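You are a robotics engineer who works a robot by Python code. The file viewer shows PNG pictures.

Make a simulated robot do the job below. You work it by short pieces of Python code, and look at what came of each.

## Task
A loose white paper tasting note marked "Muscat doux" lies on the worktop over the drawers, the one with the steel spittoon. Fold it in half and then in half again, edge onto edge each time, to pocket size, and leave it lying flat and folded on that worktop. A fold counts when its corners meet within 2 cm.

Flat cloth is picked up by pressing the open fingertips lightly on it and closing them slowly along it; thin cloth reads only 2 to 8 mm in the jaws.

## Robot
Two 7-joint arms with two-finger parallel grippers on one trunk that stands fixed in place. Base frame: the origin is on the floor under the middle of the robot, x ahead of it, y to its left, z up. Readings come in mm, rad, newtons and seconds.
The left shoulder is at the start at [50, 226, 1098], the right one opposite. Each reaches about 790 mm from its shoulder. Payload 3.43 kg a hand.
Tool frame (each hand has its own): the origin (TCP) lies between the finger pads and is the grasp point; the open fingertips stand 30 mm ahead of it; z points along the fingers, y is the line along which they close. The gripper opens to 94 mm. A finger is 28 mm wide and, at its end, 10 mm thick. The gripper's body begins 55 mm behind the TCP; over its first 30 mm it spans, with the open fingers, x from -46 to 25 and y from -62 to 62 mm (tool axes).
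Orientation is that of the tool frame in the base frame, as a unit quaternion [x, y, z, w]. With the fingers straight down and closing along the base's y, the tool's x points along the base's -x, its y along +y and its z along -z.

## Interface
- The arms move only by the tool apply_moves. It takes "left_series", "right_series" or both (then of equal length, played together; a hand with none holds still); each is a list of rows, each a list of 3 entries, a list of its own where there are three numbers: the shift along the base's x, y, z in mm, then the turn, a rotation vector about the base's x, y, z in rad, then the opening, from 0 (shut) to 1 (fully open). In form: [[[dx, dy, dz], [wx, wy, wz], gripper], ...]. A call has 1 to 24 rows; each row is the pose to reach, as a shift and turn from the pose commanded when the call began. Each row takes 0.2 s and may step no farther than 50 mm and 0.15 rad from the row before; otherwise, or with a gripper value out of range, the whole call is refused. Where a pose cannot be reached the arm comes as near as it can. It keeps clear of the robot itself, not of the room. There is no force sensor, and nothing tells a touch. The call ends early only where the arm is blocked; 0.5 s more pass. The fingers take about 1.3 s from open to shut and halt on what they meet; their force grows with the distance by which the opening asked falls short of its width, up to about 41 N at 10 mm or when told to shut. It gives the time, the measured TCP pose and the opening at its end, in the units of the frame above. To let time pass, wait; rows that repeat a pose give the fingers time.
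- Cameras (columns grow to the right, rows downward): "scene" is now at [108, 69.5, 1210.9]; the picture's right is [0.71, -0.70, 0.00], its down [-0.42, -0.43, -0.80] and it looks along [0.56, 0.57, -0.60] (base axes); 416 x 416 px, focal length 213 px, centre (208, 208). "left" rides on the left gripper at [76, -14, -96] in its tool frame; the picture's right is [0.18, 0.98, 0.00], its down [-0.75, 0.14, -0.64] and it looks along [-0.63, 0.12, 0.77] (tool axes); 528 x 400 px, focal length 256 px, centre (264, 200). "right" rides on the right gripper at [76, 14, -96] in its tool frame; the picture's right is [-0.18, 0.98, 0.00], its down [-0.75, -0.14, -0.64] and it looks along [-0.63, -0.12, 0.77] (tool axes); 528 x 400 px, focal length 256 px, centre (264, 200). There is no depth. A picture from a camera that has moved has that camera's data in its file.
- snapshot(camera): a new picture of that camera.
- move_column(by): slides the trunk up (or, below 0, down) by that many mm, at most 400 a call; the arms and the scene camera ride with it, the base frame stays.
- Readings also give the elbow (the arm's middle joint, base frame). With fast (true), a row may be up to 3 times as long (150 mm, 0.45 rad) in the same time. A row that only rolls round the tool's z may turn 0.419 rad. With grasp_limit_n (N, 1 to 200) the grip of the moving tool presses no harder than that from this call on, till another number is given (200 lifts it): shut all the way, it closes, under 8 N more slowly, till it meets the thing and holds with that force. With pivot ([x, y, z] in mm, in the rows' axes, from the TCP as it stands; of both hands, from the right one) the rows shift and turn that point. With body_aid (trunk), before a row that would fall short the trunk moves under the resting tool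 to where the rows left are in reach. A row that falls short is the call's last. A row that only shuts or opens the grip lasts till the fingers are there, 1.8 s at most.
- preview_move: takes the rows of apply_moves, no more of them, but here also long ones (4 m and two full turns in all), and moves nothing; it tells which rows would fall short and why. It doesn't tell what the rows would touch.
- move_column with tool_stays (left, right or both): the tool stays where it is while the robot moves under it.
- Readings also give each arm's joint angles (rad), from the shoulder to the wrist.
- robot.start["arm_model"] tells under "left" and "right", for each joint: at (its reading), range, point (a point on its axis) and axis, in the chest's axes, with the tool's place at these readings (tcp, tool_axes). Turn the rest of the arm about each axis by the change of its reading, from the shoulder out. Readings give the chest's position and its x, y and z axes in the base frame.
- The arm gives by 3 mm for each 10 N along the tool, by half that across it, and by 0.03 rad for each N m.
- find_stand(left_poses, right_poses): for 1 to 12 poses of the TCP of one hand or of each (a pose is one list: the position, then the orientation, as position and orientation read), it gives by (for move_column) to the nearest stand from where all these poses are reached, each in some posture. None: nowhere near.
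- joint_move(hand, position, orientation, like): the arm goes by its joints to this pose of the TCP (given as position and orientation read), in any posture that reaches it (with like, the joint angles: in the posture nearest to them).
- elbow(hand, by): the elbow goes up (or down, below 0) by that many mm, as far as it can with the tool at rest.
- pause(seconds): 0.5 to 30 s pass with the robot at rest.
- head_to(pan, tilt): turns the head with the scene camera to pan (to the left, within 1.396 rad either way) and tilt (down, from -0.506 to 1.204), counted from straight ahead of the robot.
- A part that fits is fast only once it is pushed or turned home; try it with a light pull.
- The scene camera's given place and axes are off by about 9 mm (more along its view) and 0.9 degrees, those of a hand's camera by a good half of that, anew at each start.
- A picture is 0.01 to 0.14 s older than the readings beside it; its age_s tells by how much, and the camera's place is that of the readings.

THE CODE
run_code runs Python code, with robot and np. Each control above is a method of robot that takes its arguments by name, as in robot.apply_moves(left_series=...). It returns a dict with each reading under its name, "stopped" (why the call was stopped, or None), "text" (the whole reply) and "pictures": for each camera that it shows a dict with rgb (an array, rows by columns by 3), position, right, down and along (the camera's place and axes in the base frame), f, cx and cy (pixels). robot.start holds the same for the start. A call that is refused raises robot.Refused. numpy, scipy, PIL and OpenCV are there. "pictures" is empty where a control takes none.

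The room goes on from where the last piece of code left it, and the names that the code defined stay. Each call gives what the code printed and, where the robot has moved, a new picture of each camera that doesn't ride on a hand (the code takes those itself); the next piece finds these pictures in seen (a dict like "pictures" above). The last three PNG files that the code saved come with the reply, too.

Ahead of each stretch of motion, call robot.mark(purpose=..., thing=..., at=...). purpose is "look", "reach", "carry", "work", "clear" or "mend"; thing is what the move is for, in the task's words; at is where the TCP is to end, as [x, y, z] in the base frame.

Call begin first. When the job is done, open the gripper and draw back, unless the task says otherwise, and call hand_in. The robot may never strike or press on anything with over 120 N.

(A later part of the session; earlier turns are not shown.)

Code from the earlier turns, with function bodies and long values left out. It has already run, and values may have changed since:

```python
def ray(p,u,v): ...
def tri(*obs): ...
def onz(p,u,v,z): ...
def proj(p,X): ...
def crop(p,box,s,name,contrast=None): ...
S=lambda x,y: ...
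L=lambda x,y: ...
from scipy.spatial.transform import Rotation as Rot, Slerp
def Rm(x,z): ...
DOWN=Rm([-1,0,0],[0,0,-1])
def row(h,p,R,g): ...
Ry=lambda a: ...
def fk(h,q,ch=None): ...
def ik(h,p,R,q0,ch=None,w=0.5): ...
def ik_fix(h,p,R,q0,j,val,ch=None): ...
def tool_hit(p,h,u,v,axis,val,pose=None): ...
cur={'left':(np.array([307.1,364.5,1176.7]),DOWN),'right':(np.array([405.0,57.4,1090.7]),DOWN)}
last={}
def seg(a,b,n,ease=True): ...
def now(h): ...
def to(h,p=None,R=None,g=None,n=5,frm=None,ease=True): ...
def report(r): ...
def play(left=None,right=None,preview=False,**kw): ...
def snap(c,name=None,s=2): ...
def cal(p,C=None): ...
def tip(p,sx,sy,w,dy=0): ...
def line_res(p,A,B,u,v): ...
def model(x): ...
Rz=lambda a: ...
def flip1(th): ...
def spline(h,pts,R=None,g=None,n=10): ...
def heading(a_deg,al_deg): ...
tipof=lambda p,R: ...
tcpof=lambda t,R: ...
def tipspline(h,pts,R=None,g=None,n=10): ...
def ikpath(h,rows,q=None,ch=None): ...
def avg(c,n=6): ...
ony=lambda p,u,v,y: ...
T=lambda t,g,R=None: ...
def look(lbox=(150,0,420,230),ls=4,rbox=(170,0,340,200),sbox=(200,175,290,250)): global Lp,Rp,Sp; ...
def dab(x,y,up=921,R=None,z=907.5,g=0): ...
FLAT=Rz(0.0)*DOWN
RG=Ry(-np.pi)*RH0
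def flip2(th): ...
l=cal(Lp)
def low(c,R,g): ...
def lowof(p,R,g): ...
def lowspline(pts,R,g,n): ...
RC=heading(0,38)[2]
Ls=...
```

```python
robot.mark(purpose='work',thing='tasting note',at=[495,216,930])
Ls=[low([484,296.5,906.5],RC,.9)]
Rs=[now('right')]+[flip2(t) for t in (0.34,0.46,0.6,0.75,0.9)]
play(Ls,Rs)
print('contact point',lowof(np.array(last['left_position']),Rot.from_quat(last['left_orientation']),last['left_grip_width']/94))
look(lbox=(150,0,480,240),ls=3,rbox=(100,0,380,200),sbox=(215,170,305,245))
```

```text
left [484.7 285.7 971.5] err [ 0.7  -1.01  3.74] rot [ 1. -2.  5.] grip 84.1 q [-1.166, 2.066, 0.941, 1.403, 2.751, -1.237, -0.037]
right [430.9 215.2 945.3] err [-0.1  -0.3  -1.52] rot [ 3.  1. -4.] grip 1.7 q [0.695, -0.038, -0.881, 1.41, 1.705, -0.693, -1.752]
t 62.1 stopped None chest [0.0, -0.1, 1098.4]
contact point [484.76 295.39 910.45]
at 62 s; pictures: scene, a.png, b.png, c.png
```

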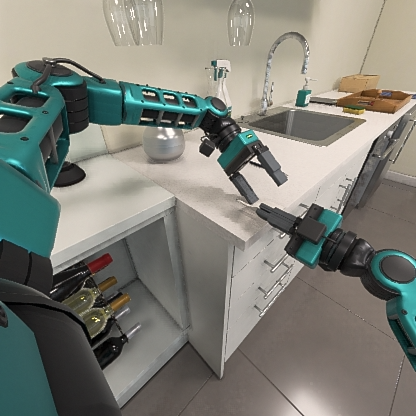

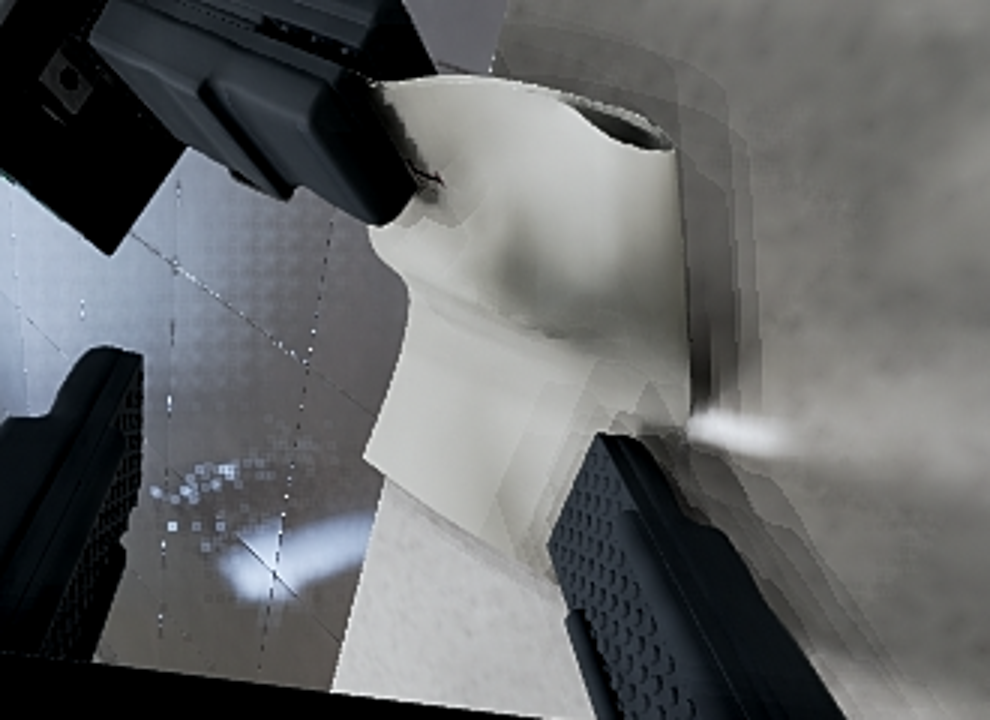

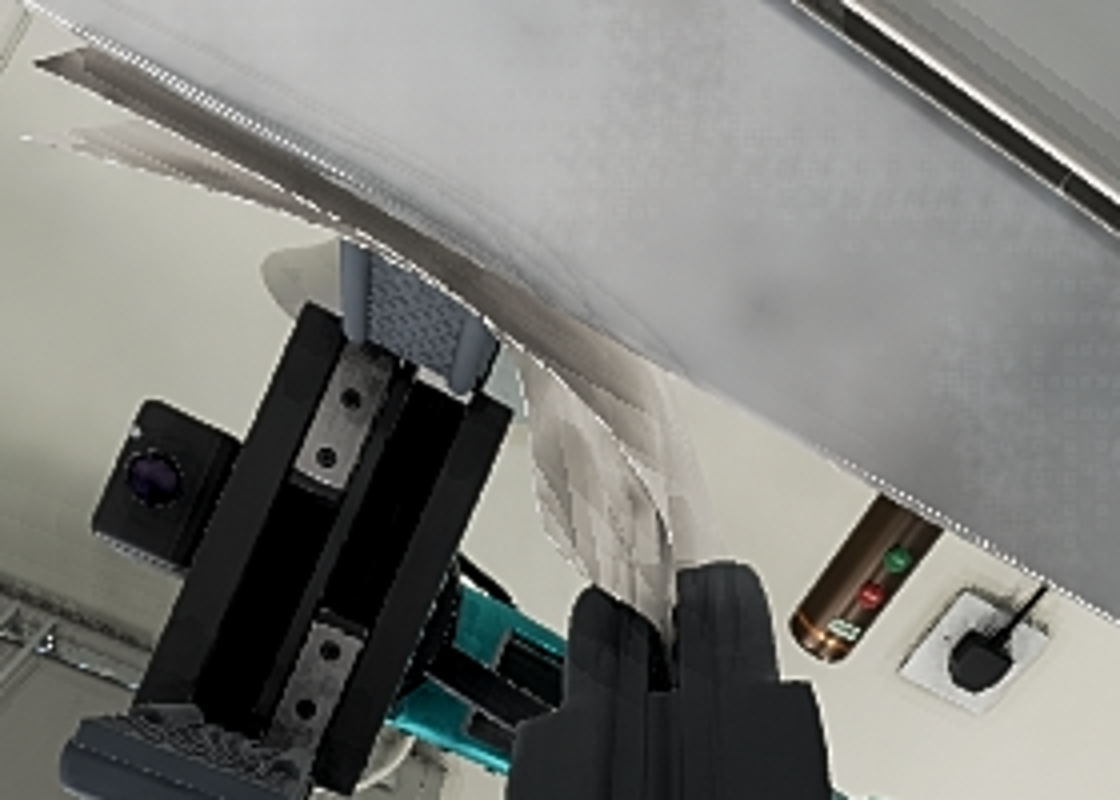

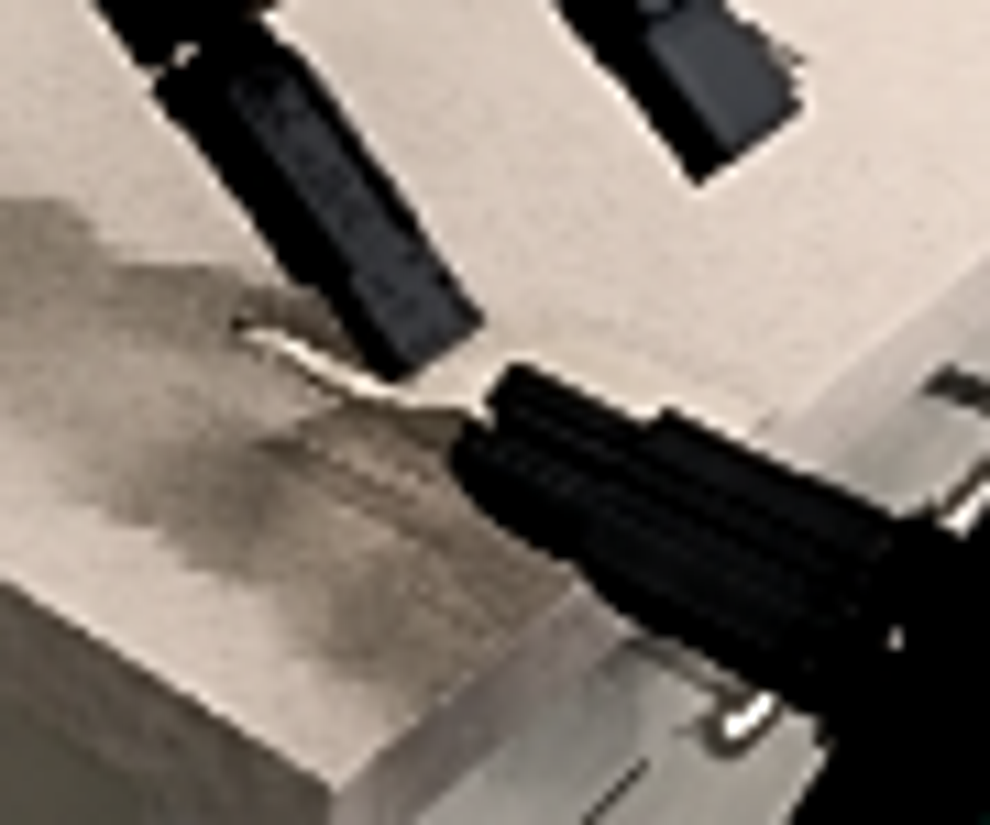

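```python
PIN3=Ry(-0.006)*DOWN
g3=22/94
robot.mark(purpose='mend',thing='tasting note',at=[471,280,939])
Rs=[flip2(t) for t in (0.76,0.62,0.48,0.35,0.27)]
Ls=[now('left')]*3+lowspline([[483,299,921],[477,303,931],[472,303.8,924]],PIN3,g3,10)
play(Ls,Rs)
print(tipof(np.array(last['left_position']),Rot.from_quat(last['left_orientation'])))
look(lbox=(80,0,420,240),ls=3,rbox=(100,0,380,200),sbox=(215,170,305,245))
```

```text
left [473.6 280.3 954. ] err [ 1.78 -0.5   0.  ] rot [-0.  0.  2.] grip 21.7 q [-0.817, 2.417, 0.623, 1.682, 2.107, -1.171, 0.588]
right [417.  215.7 929. ] err [0.2  0.2  0.43] rot [-4. -0.  3.] grip 1.7 q [0.632, -0.037, -0.88, 1.442, 1.667, -0.696, -2.396]
t 65.7 stopped None chest [0.4, 0.2, 1098.3]
[473.78 280.3  924.  ]
at 66 s; pictures: scene, a.png, b.png, c.png
```

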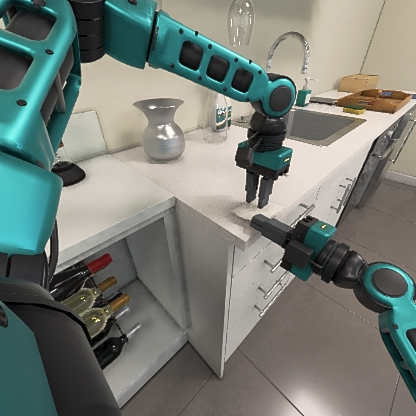

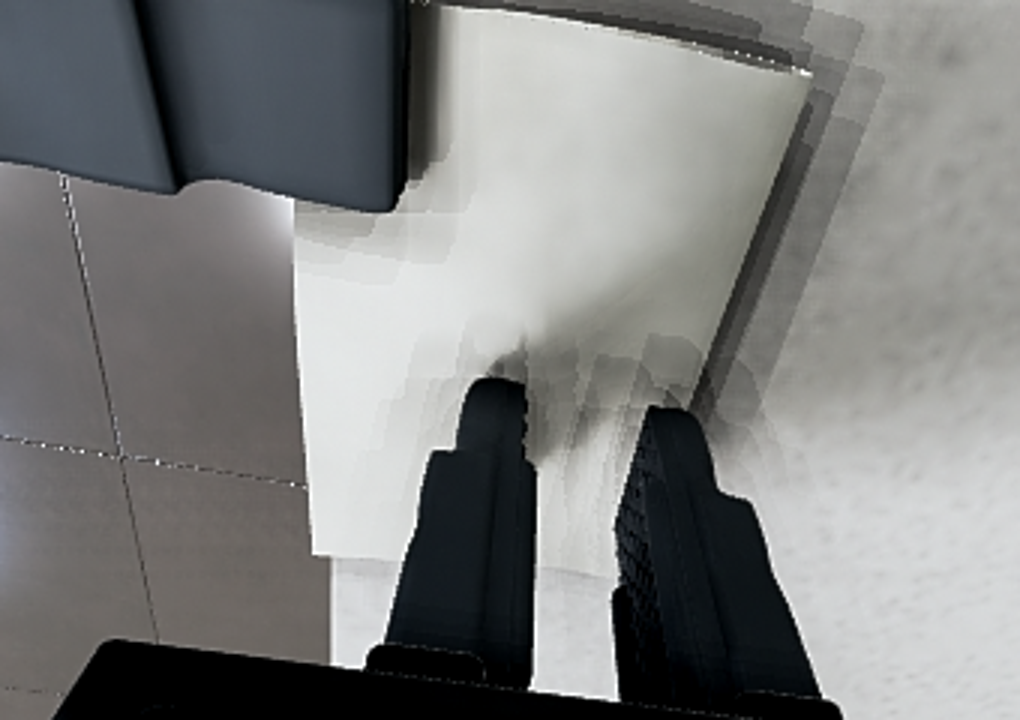

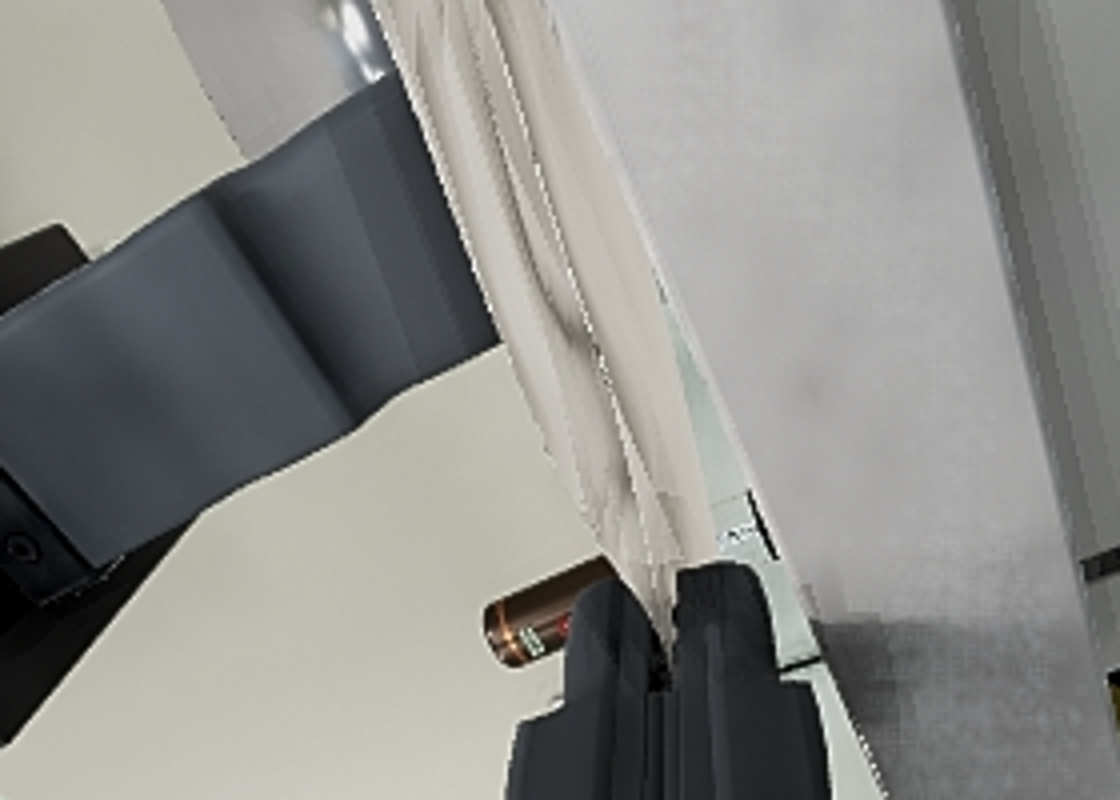

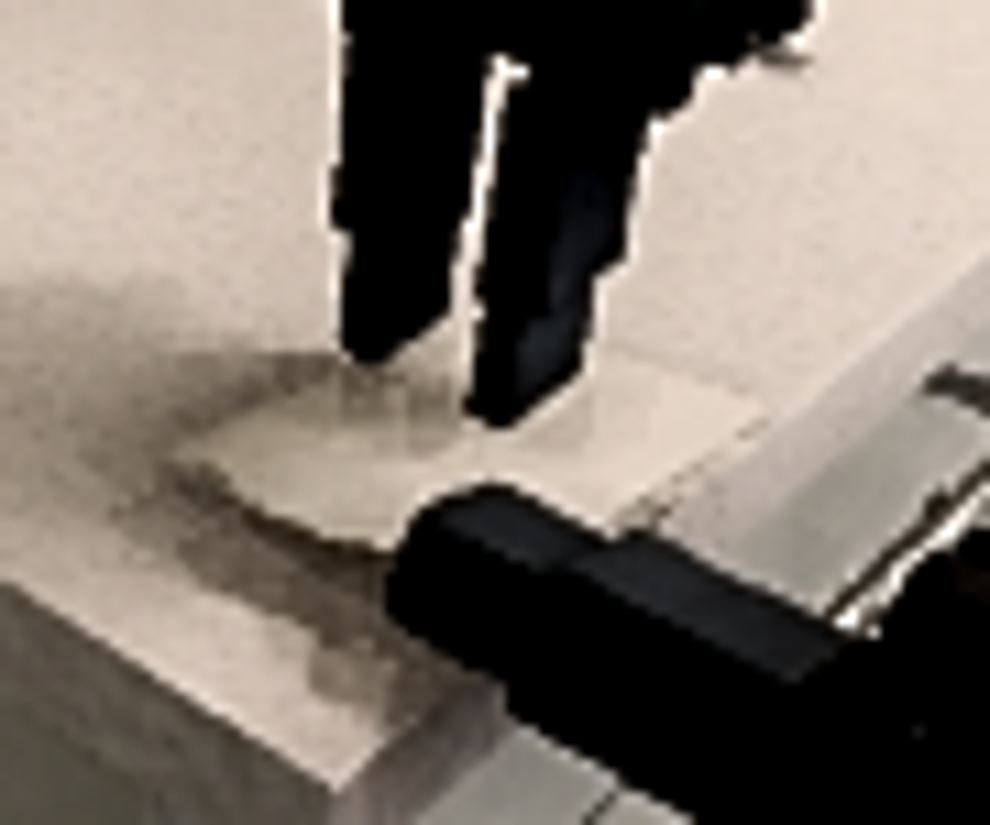

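```python
XF=455.0
def flip3(th,R=42.3): return (np.array([XF-R*np.cos(th),215.5,912+R*np.sin(th)]),Ry(th)*RG,0.0)
robot.mark(purpose='work',thing='tasting note',at=[455,216,954])
Ls=[T([467.5,280.8,921],g3,PIN3),T([467,280.8,914],g3,PIN3),T([467,280.8,907.5],g3,PIN3),T([467,280.8,907.5],g3,PIN3)]
Rs=[(np.array([417,215.5,928.3]),Ry(0.36)*RG,0.0)]+[(np.array([417,215.5,928.3]),Ry(0.42)*RG,0.0)]*3+[flip3(t) for t in(0.52,0.65,0.78,0.9)]
play(Ls,Rs)
print(tipof(np.array(last['left_position']),Rot.from_quat(last['left_orientation'])))
look(lbox=(80,0,420,240),ls=3,rbox=(100,0,380,200),sbox=(215,170,305,245))
```

```text
left [467.8 279.1 941.2] err [ 0.98 -1.7   3.7 ] rot [-2.  2.  2.] grip 21.7 q [-0.82, 2.423, 0.593, 1.71, 2.1, -1.127, 0.6]
right [428.7 215.5 944.9] err [-0.01  0.   -0.23] rot [-3.  0. -3.] grip 1.7 q [0.698, -0.03, -0.899, 1.421, 1.703, -0.677, -1.738]
t 67.9 stopped None chest [-0.1, -0.0, 1098.1]
[467.92 279.04 911.2 ]
at 68 s; pictures: scene, a.png, b.png, c.png
```

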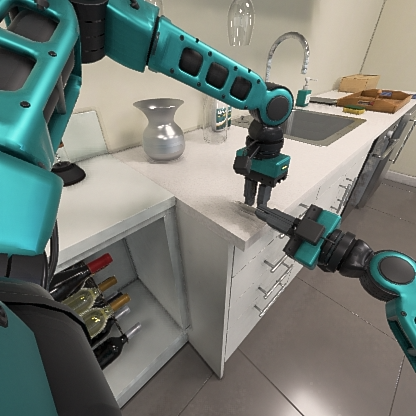

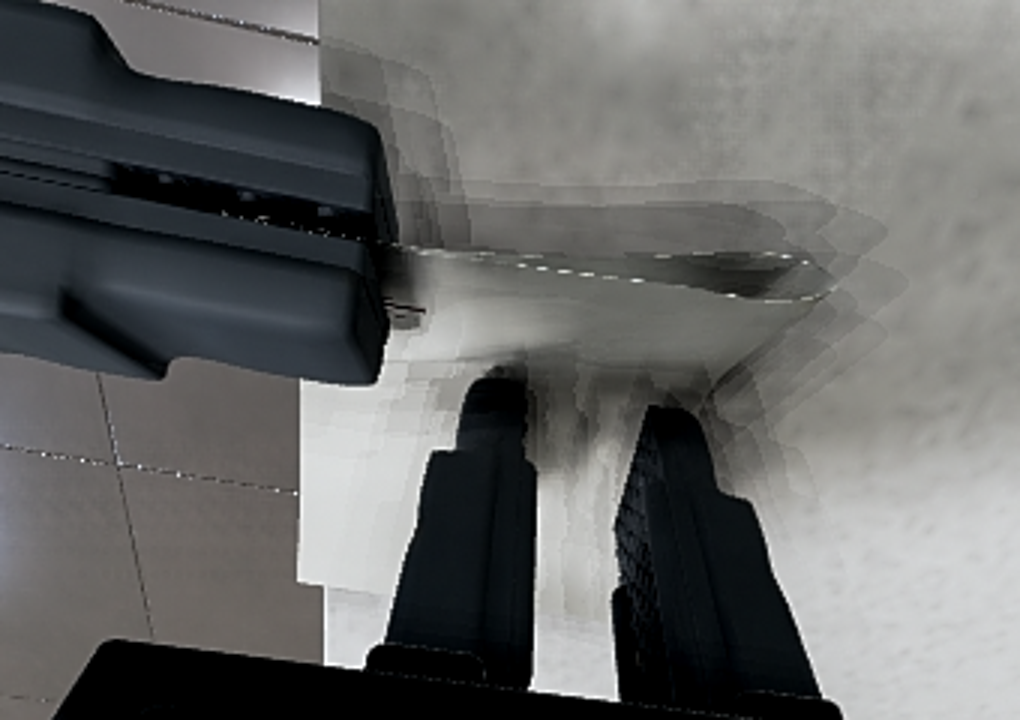

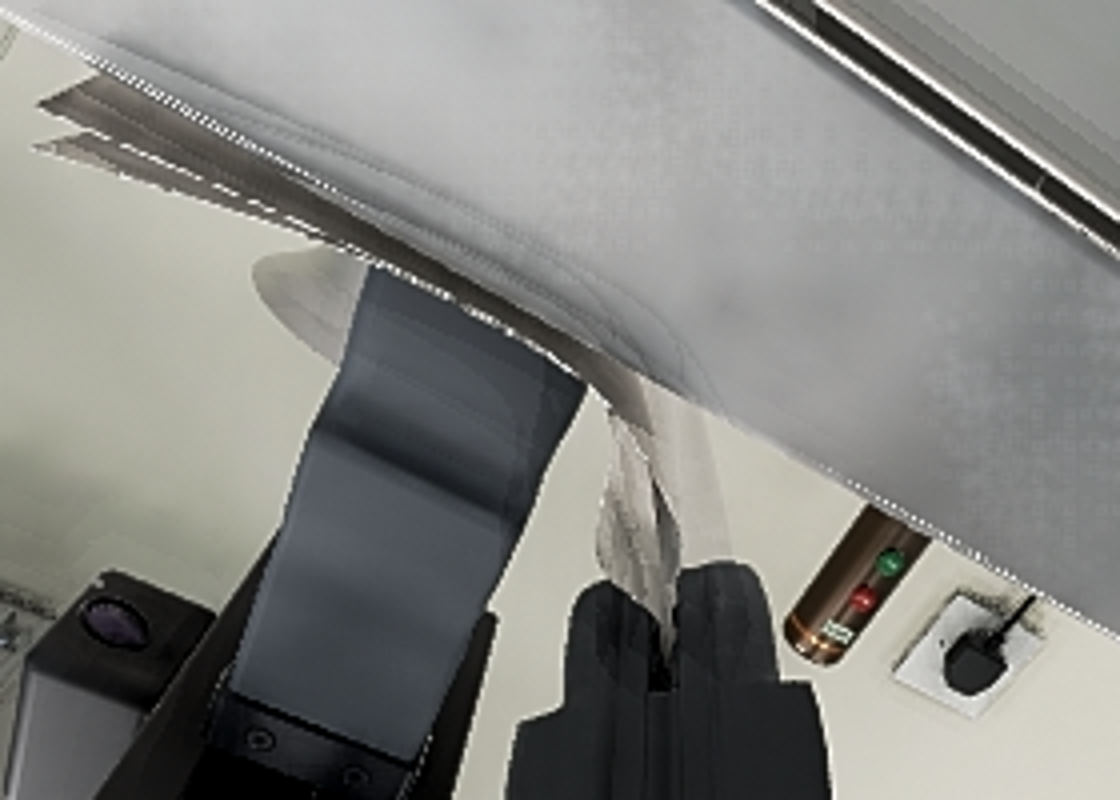

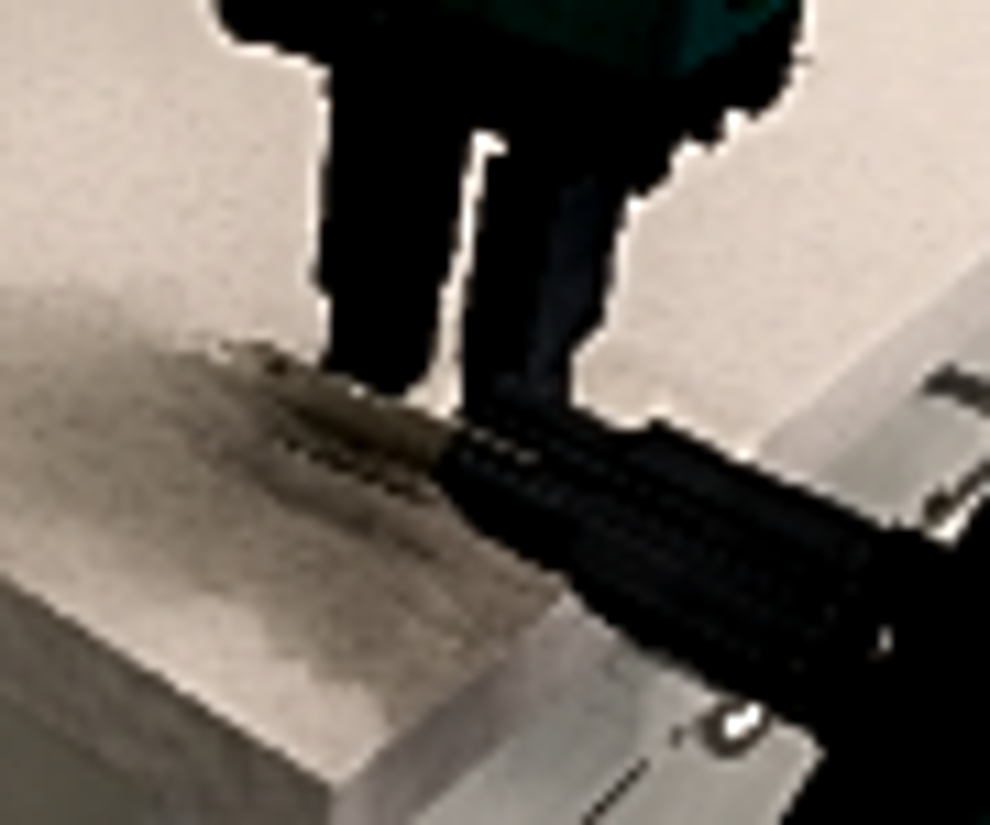

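```python
l=cal(Lp);print('far front corner',[onz(l,80+297/3,581/3,z) for z in(911,915,918)])
play(right=[flip3(t,42.8) for t in(1.03,1.17,1.31,1.45,1.56)])
look(lbox=(80,0,420,240),ls=3,rbox=(100,0,380,200),sbox=(215,170,305,245))
```

```text
far front corner [array([511.05, 224.47, 911.  ]), array([507.57, 225.51, 915.  ]), array([504.96, 226.29, 918.  ])]
left [469.5 278.5 940.2] err [ 2.68 -2.3   2.7 ] rot [-8. -4.  4.] grip 21.8 q [-0.82, 2.421, 0.595, 1.71, 2.101, -1.126, 0.599]
right [454.1 215.8 954.1] err [-0.44  0.3  -0.7 ] rot [-5. -6.  7.] grip 1.7 q [0.784, -0.044, -0.899, 1.316, 1.812, -0.703, -1.148]
t 69.2 stopped None chest [0.3, -0.5, 1097.0]
at 69 s; pictures: scene, a.png, b.png, c.png
```

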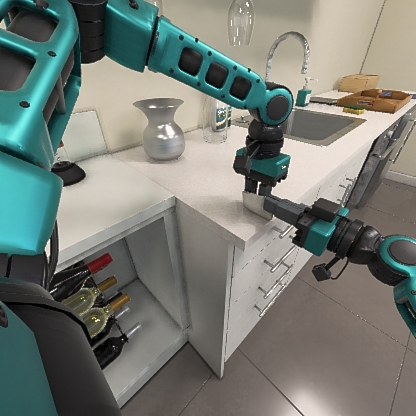

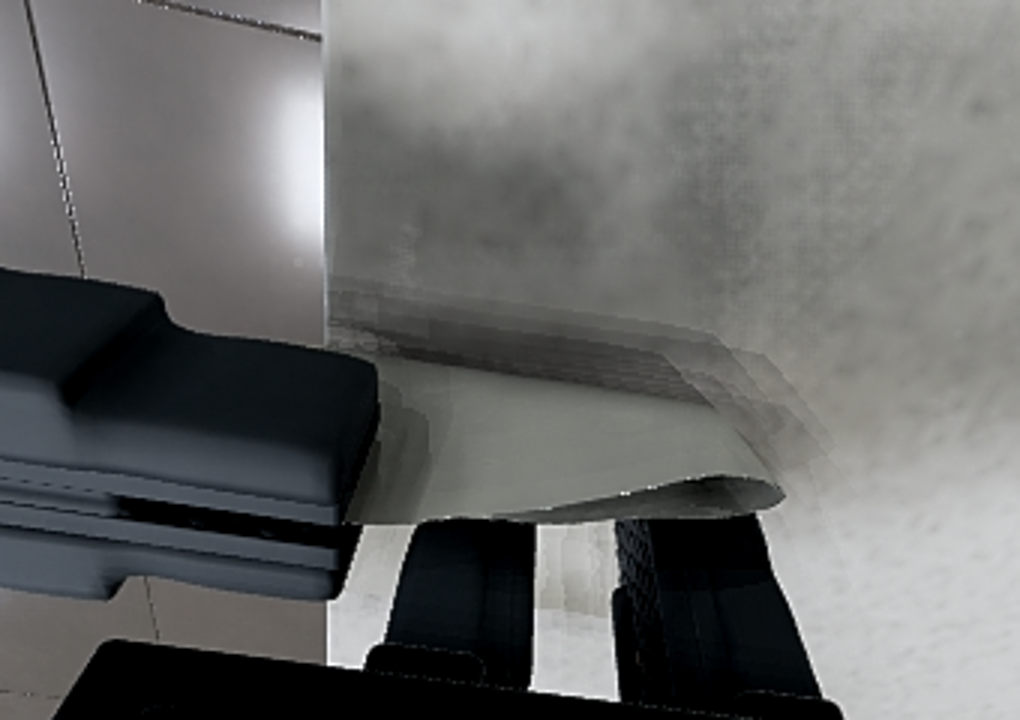

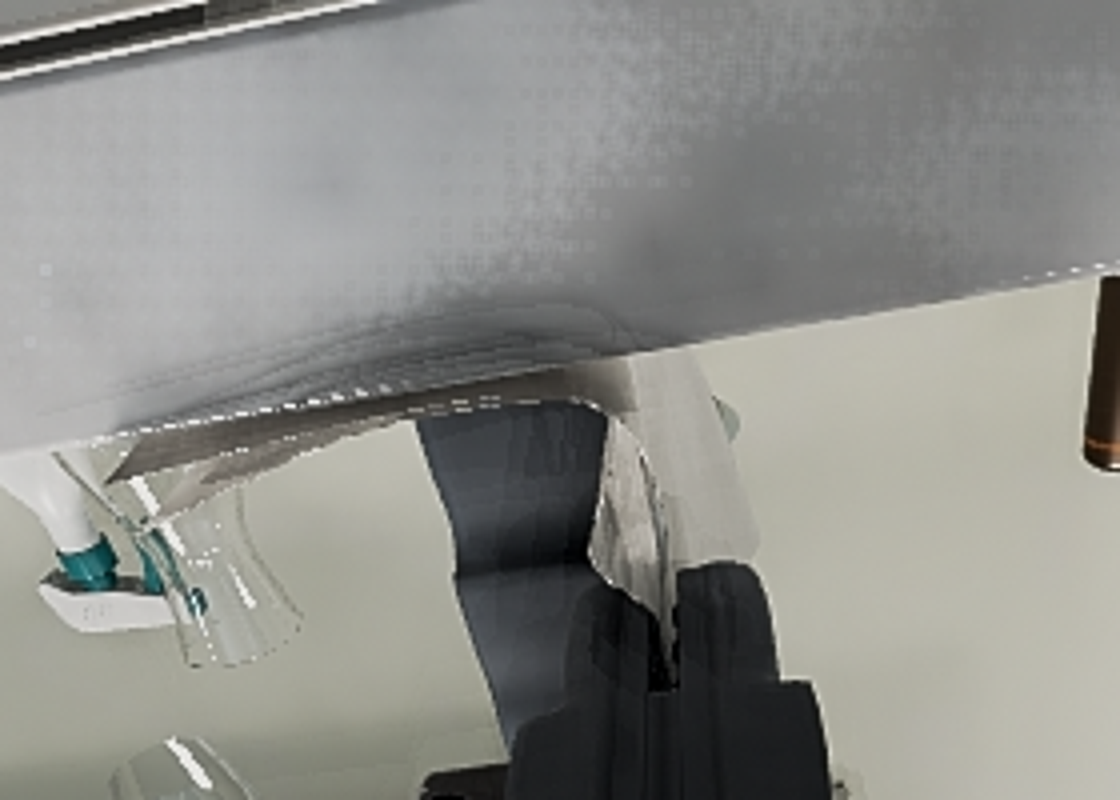

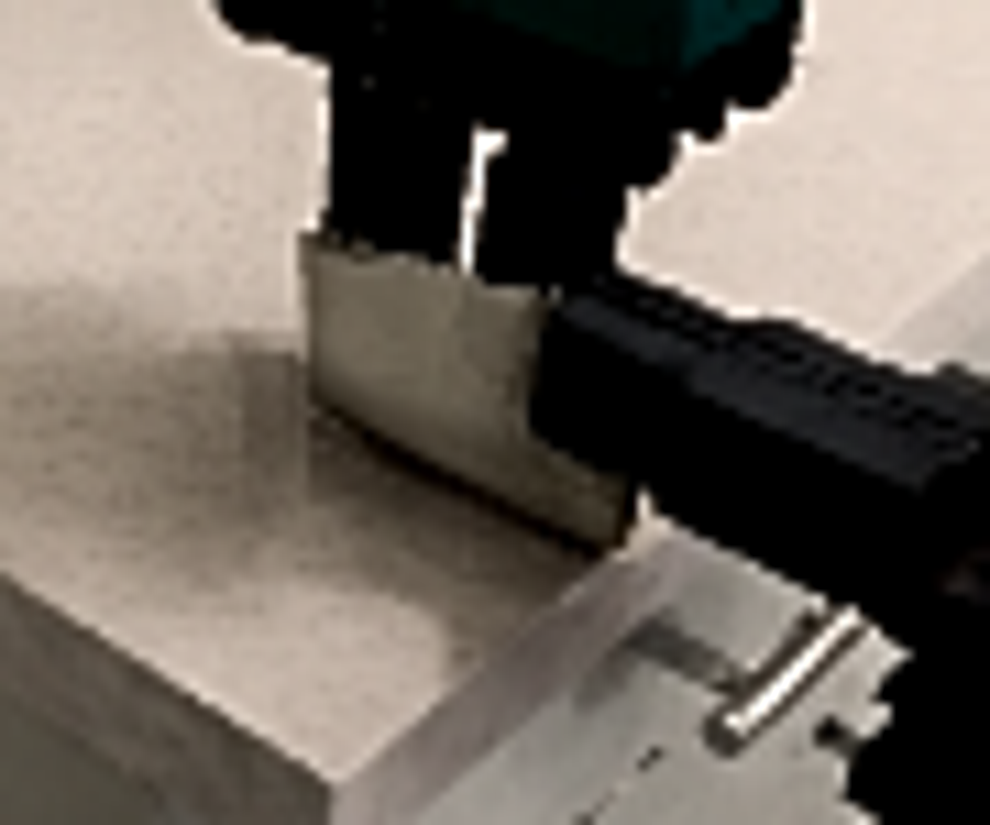

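```python
robot.mark(purpose='work',thing='tasting note',at=[513,280,940])
Ls=[T([469,280.8,913],g3,PIN3),T([476,280.8,915],g3,PIN3),T([492,280.8,916],g3,PIN3),T([506,280.8,916],g3,PIN3),T([512,280.8,915.5],g3,PIN3)]
play(Ls)
print(tipof(np.array(last['left_position']),Rot.from_quat(last['left_orientation'])))
look(lbox=(80,0,420,240),ls=3,rbox=(100,0,380,200),sbox=(215,170,305,245))
```

```text
left [512.1 280.6 945.6] err [ 0.28 -0.2   0.1 ] rot [-4.  0.  4.] grip 21.7 q [-0.925, 2.505, 0.651, 1.491, 2.161, -1.176, 0.496]
right [455.1 215.1 955.2] err [ 0.56 -0.4   0.4 ] rot [ 0.  1. -2.] grip 1.7 q [0.78, -0.04, -0.897, 1.325, 1.806, -0.693, -1.14]
t 70.6 stopped None chest [0.8, -0.5, 1097.0]
[512.28 280.48 915.6 ]
at 71 s; pictures: scene, a.png, b.png, c.png
```

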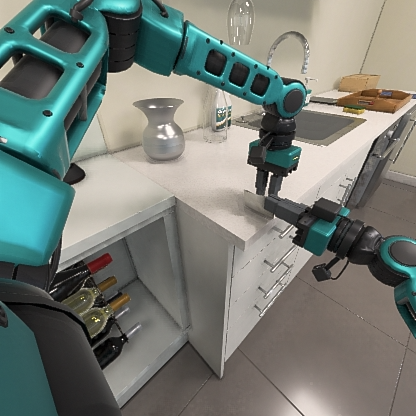

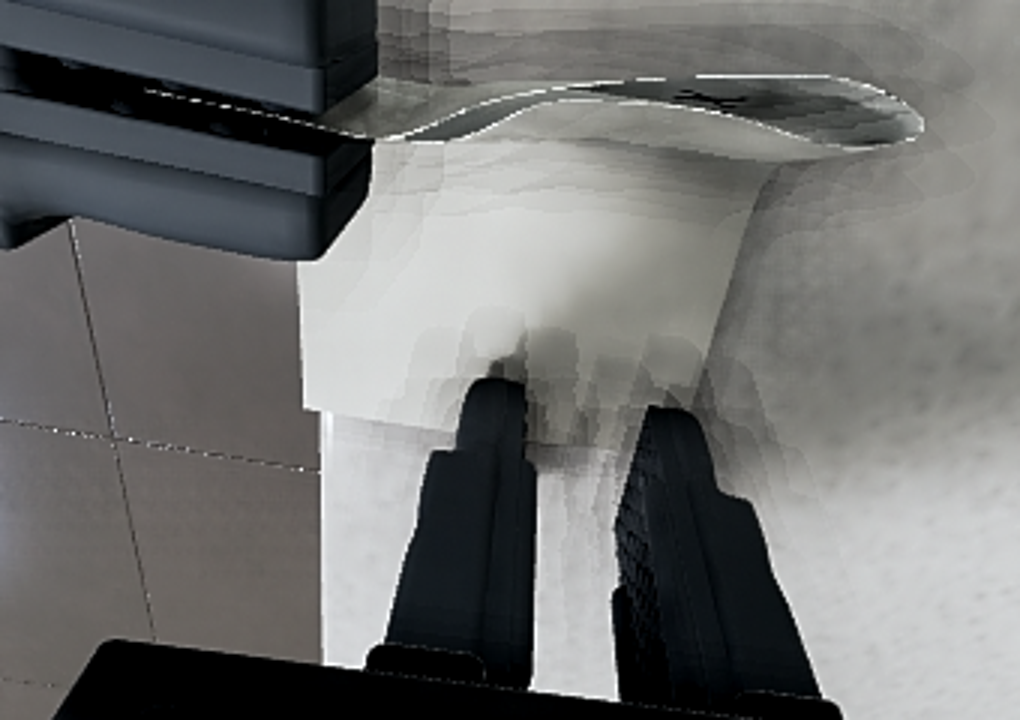

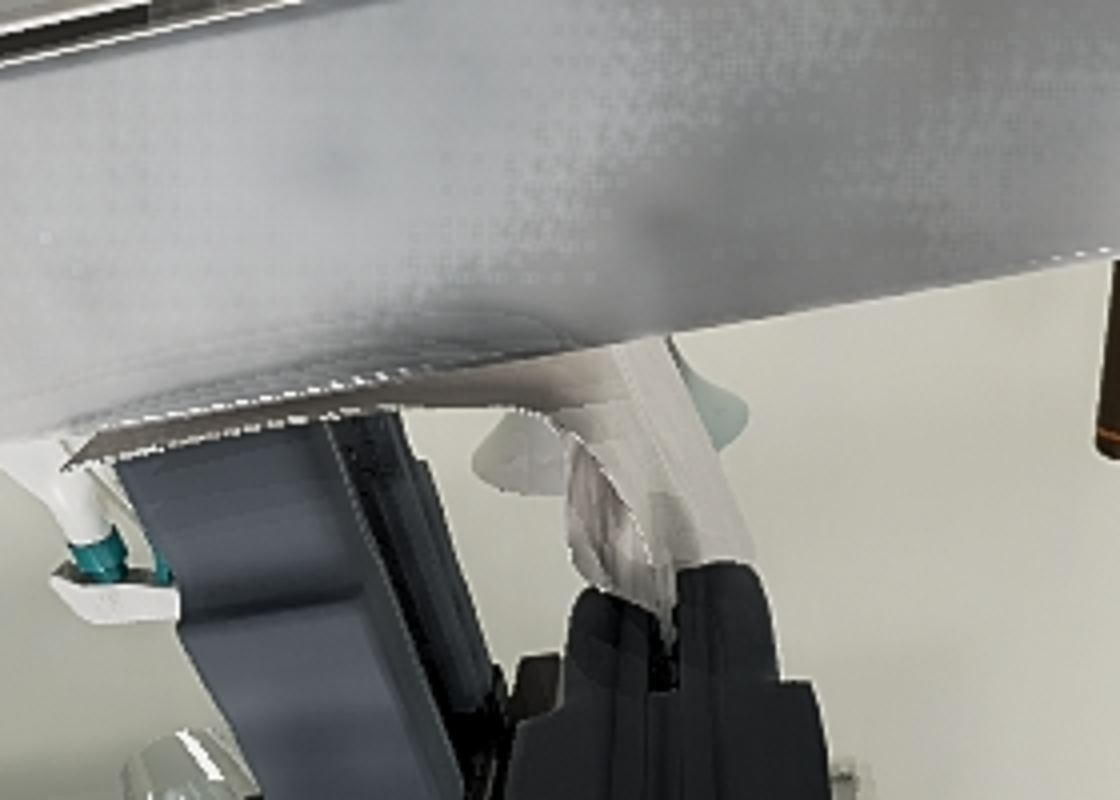

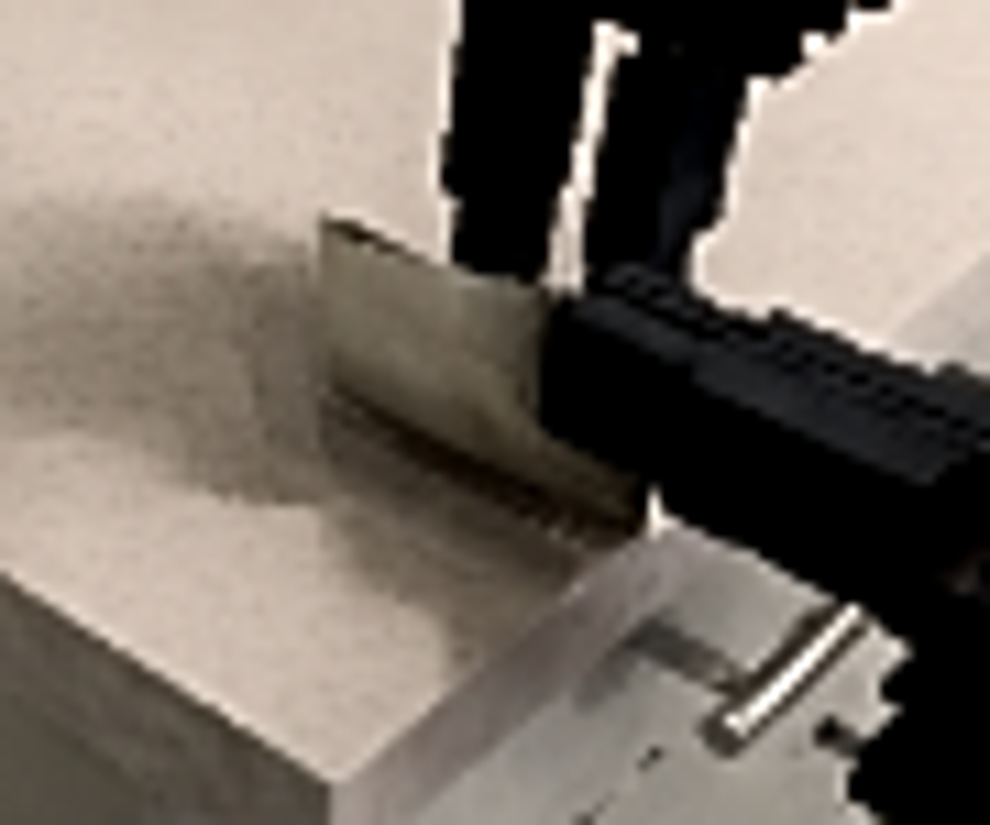

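```python
l=cal(Lp);s_=cal(Sp)
print('far front corner',[onz(l,80+303/3,407/3,z) for z in(911,913)],'edge',[onz(l,80+570/3,443/3,z) for z in(911,915)])
print('crease',onz(l,80+697/3,400/3,911),'kink',tri((l,80+778/3,168/3),(s_,215+322/11,170+372/11)),'top corner',tri((l,80+922/3,125/3),(s_,215+320/11,170+215/11)))
```

```text
far front corner [array([512.35, 228.52, 911.  ]), array([511.25, 229.01, 913.  ])] edge [array([510.69, 280.88, 911.  ]), array([508.55, 280.34, 915.  ])]
crease [497.17 303.16 911.  ] kink (array([455.12, 302.1 , 919.08]), [0.9, 0.9]) top corner (array([443.13, 299.48, 964.48]), [0.2, 0.2])
at 71 s; pictures: none, as the robot has not moved
```

```python
XF=458.0
Ls=[T([515.5,280.8,913],g3,PIN3),T([515.5,280.8,908.3],g3,PIN3)]
Rs=[now('right')]*2+[flip3(t,r) for t,r in zip((1.66,1.8,1.94,2.08,2.22,2.35),(42,41.5,41,41,41,41))]
play(Ls,Rs)
look(lbox=(80,0,420,240),ls=3,rbox=(150,0,430,200),sbox=(215,170,305,245))
```

```text
left [516.1 280.2 941. ] err [ 0.78 -0.6   2.7 ] rot [ 0. -2.  0.] grip 21.7 q [-0.944, 2.513, 0.653, 1.471, 2.161, -1.169, 0.489]
right [485.7 215.  942.6] err [-1.11 -0.5   1.43] rot [1. 0. 2.] grip 1.7 q [0.846, -0.084, -0.895, 1.115, 1.977, -0.747, -0.539]
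t 72.6 stopped None chest [-0.1, -0.3, 1099.3]
at 73 s; pictures: scene, a.png, b.png, c.png
```

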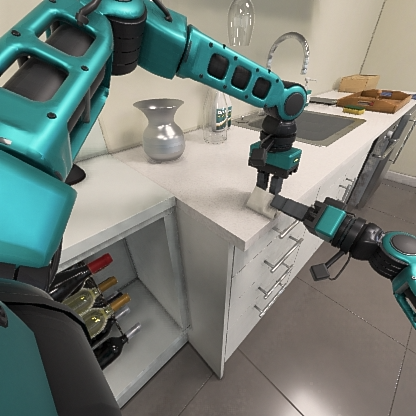

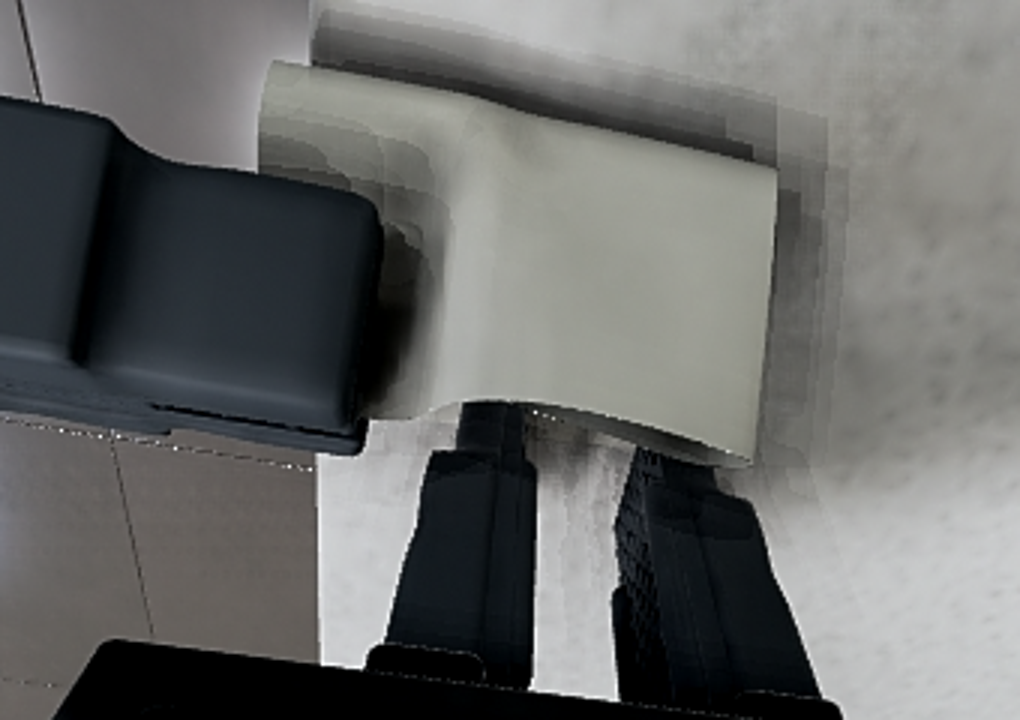

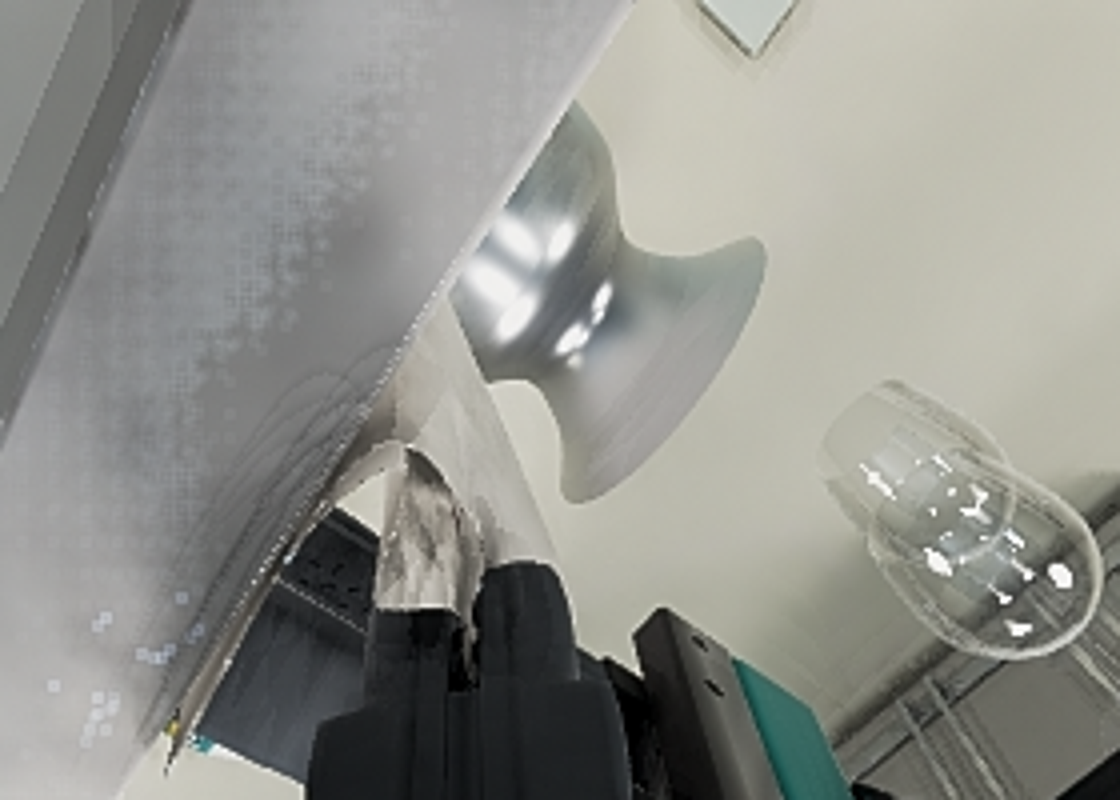

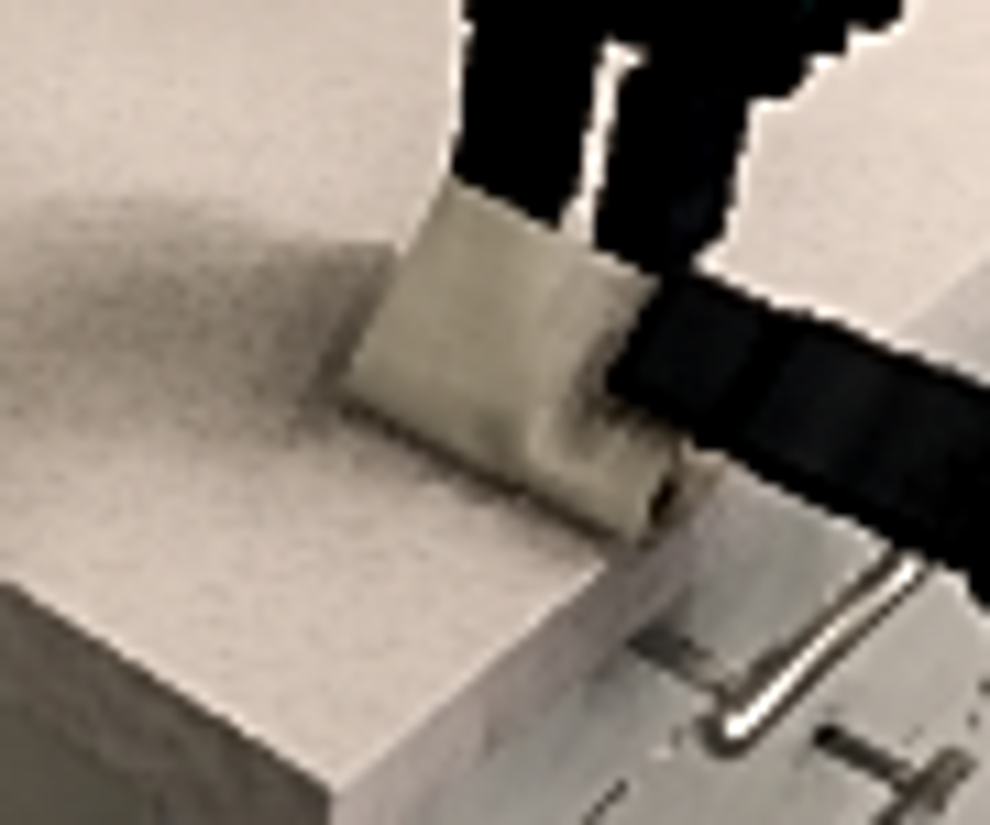

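```python
robot.mark(purpose='work',thing='tasting note',at=[462,294,940])
Ls=tipspline('left',[[524,281,922],[526,285,955],[510,291,978],[478,294,975],[468,294,958]],FLAT,0.0,n=12)
Rs=[now('right')]*2+[flip3(2.47,41),flip3(2.6,41),(np.array([495.5,215.5,929.3]),Ry(2.73)*RG,0.0)]
play(Ls,Rs)
look(lbox=(80,0,420,240),ls=3,rbox=(150,0,430,200),sbox=(215,170,305,245))
```

```text
left [469.1 293.5 986.7] err [ 1.1 -0.5 -1.3] rot [ 0. -4.  2.] grip 0.2 q [-0.757, 2.374, 0.651, 1.667, 2.115, -1.274, 0.552]
right [494.6 215.9 928.8] err [-0.9  0.4 -0.5] rot [-0. -3.  1.] grip 1.7 q [0.859, -0.101, -0.897, 1.033, 2.037, -0.77, -0.244]
t 75.5 stopped None chest [0.4, -0.2, 1099.1]
at 75 s; pictures: scene, a.png, b.png, c.png
```

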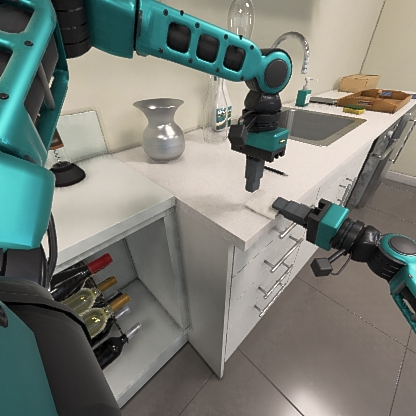

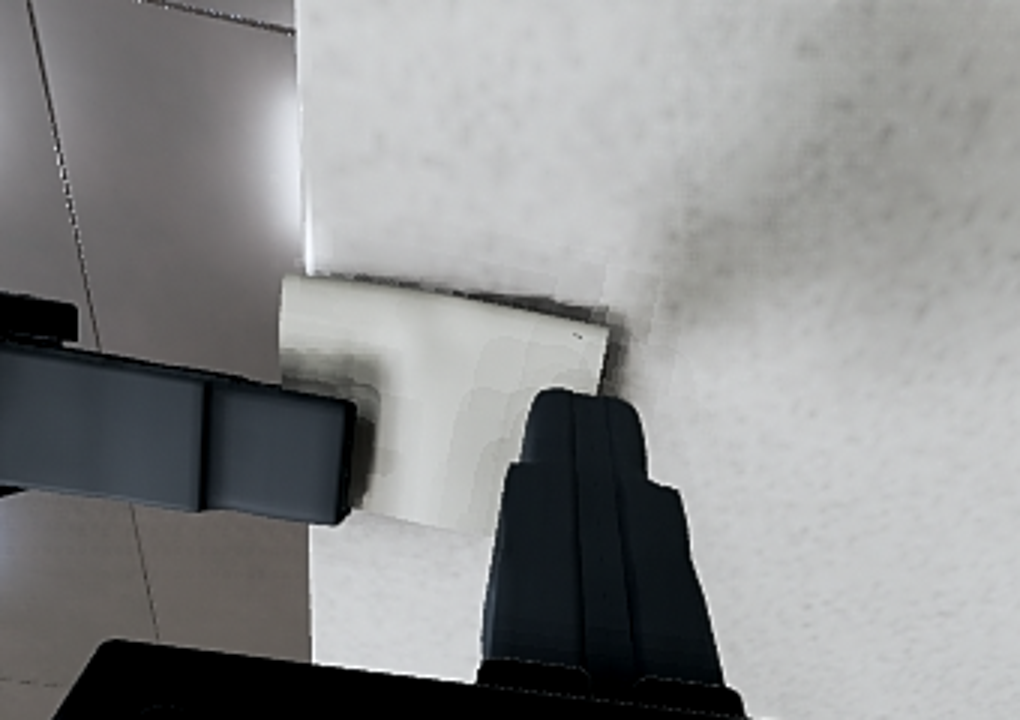

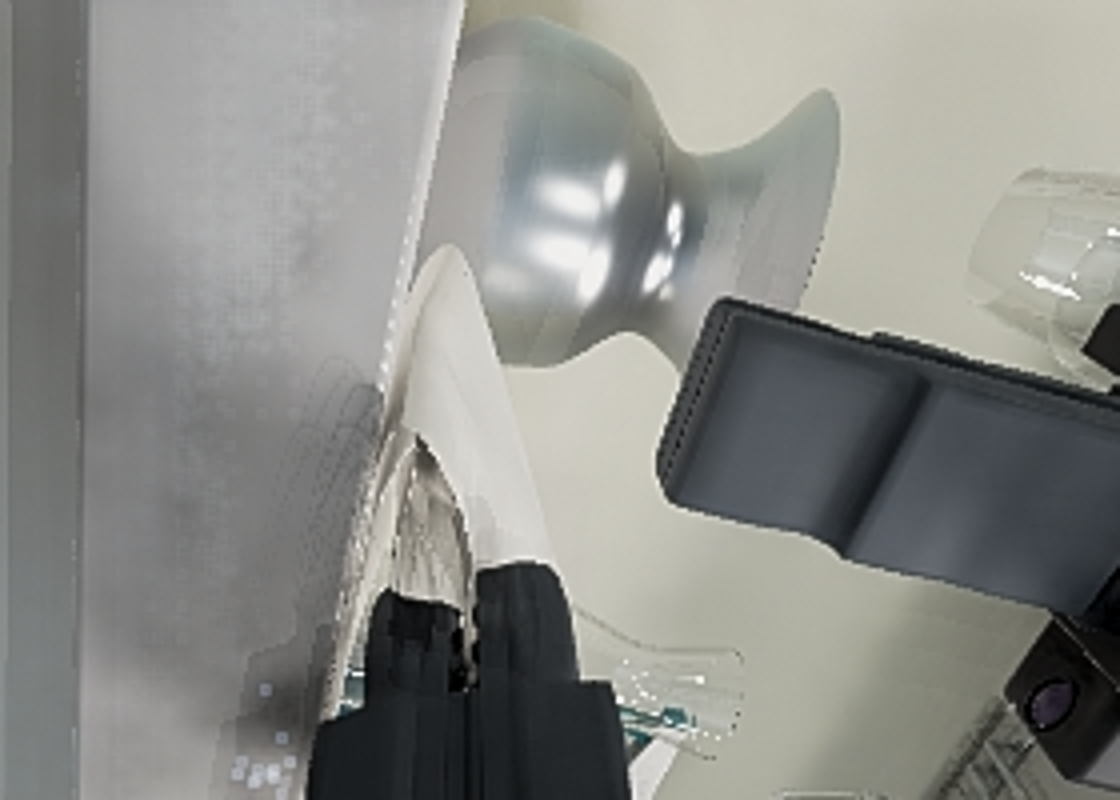

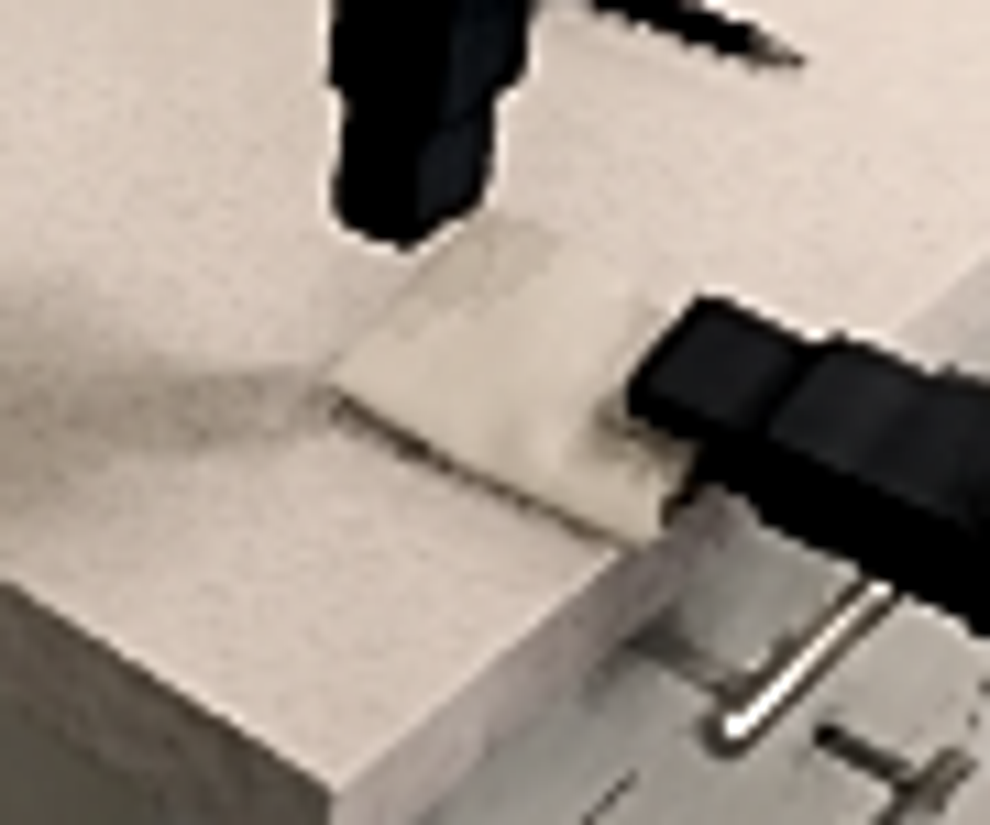

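```python
l=cal(Lp);s_=cal(Sp)
print('fold far',tri((l,80+608/3,328/3),(s_,215+328/11,170+385/11)),'fold front',onz(l,80+285/3,277/3,915))
Ls=[T([465,295,942],0,FLAT),T([463,295.5,928],0,FLAT),T([461,295.5,917],0,FLAT),T([460,295.5,910],0,FLAT),T([460,295.5,906.5],0,FLAT)]
play(Ls)
look(lbox=(80,0,420,240),ls=3,rbox=(150,0,430,200),sbox=(215,170,305,245))
```

```text
fold far (array([455.94, 301.91, 916.77]), [0.0, 0.0]) fold front [458.27 229.03 915.  ]
left [461.6 295.4 942. ] err [ 1.6 -0.1  5.5] rot [ -2. -10.   2.] grip 0.2 q [-0.817, 2.349, 0.609, 1.737, 2.044, -1.155, 0.595]
right [495.1 216.3 929.3] err [-0.4  0.8  0. ] rot [-1. -2.  6.] grip 1.7 q [0.86, -0.103, -0.899, 1.031, 2.035, -0.77, -0.244]
t 76.7 stopped None chest [-0.3, -0.4, 1099.3]
at 77 s; pictures: scene, a.png, b.png, c.png
```

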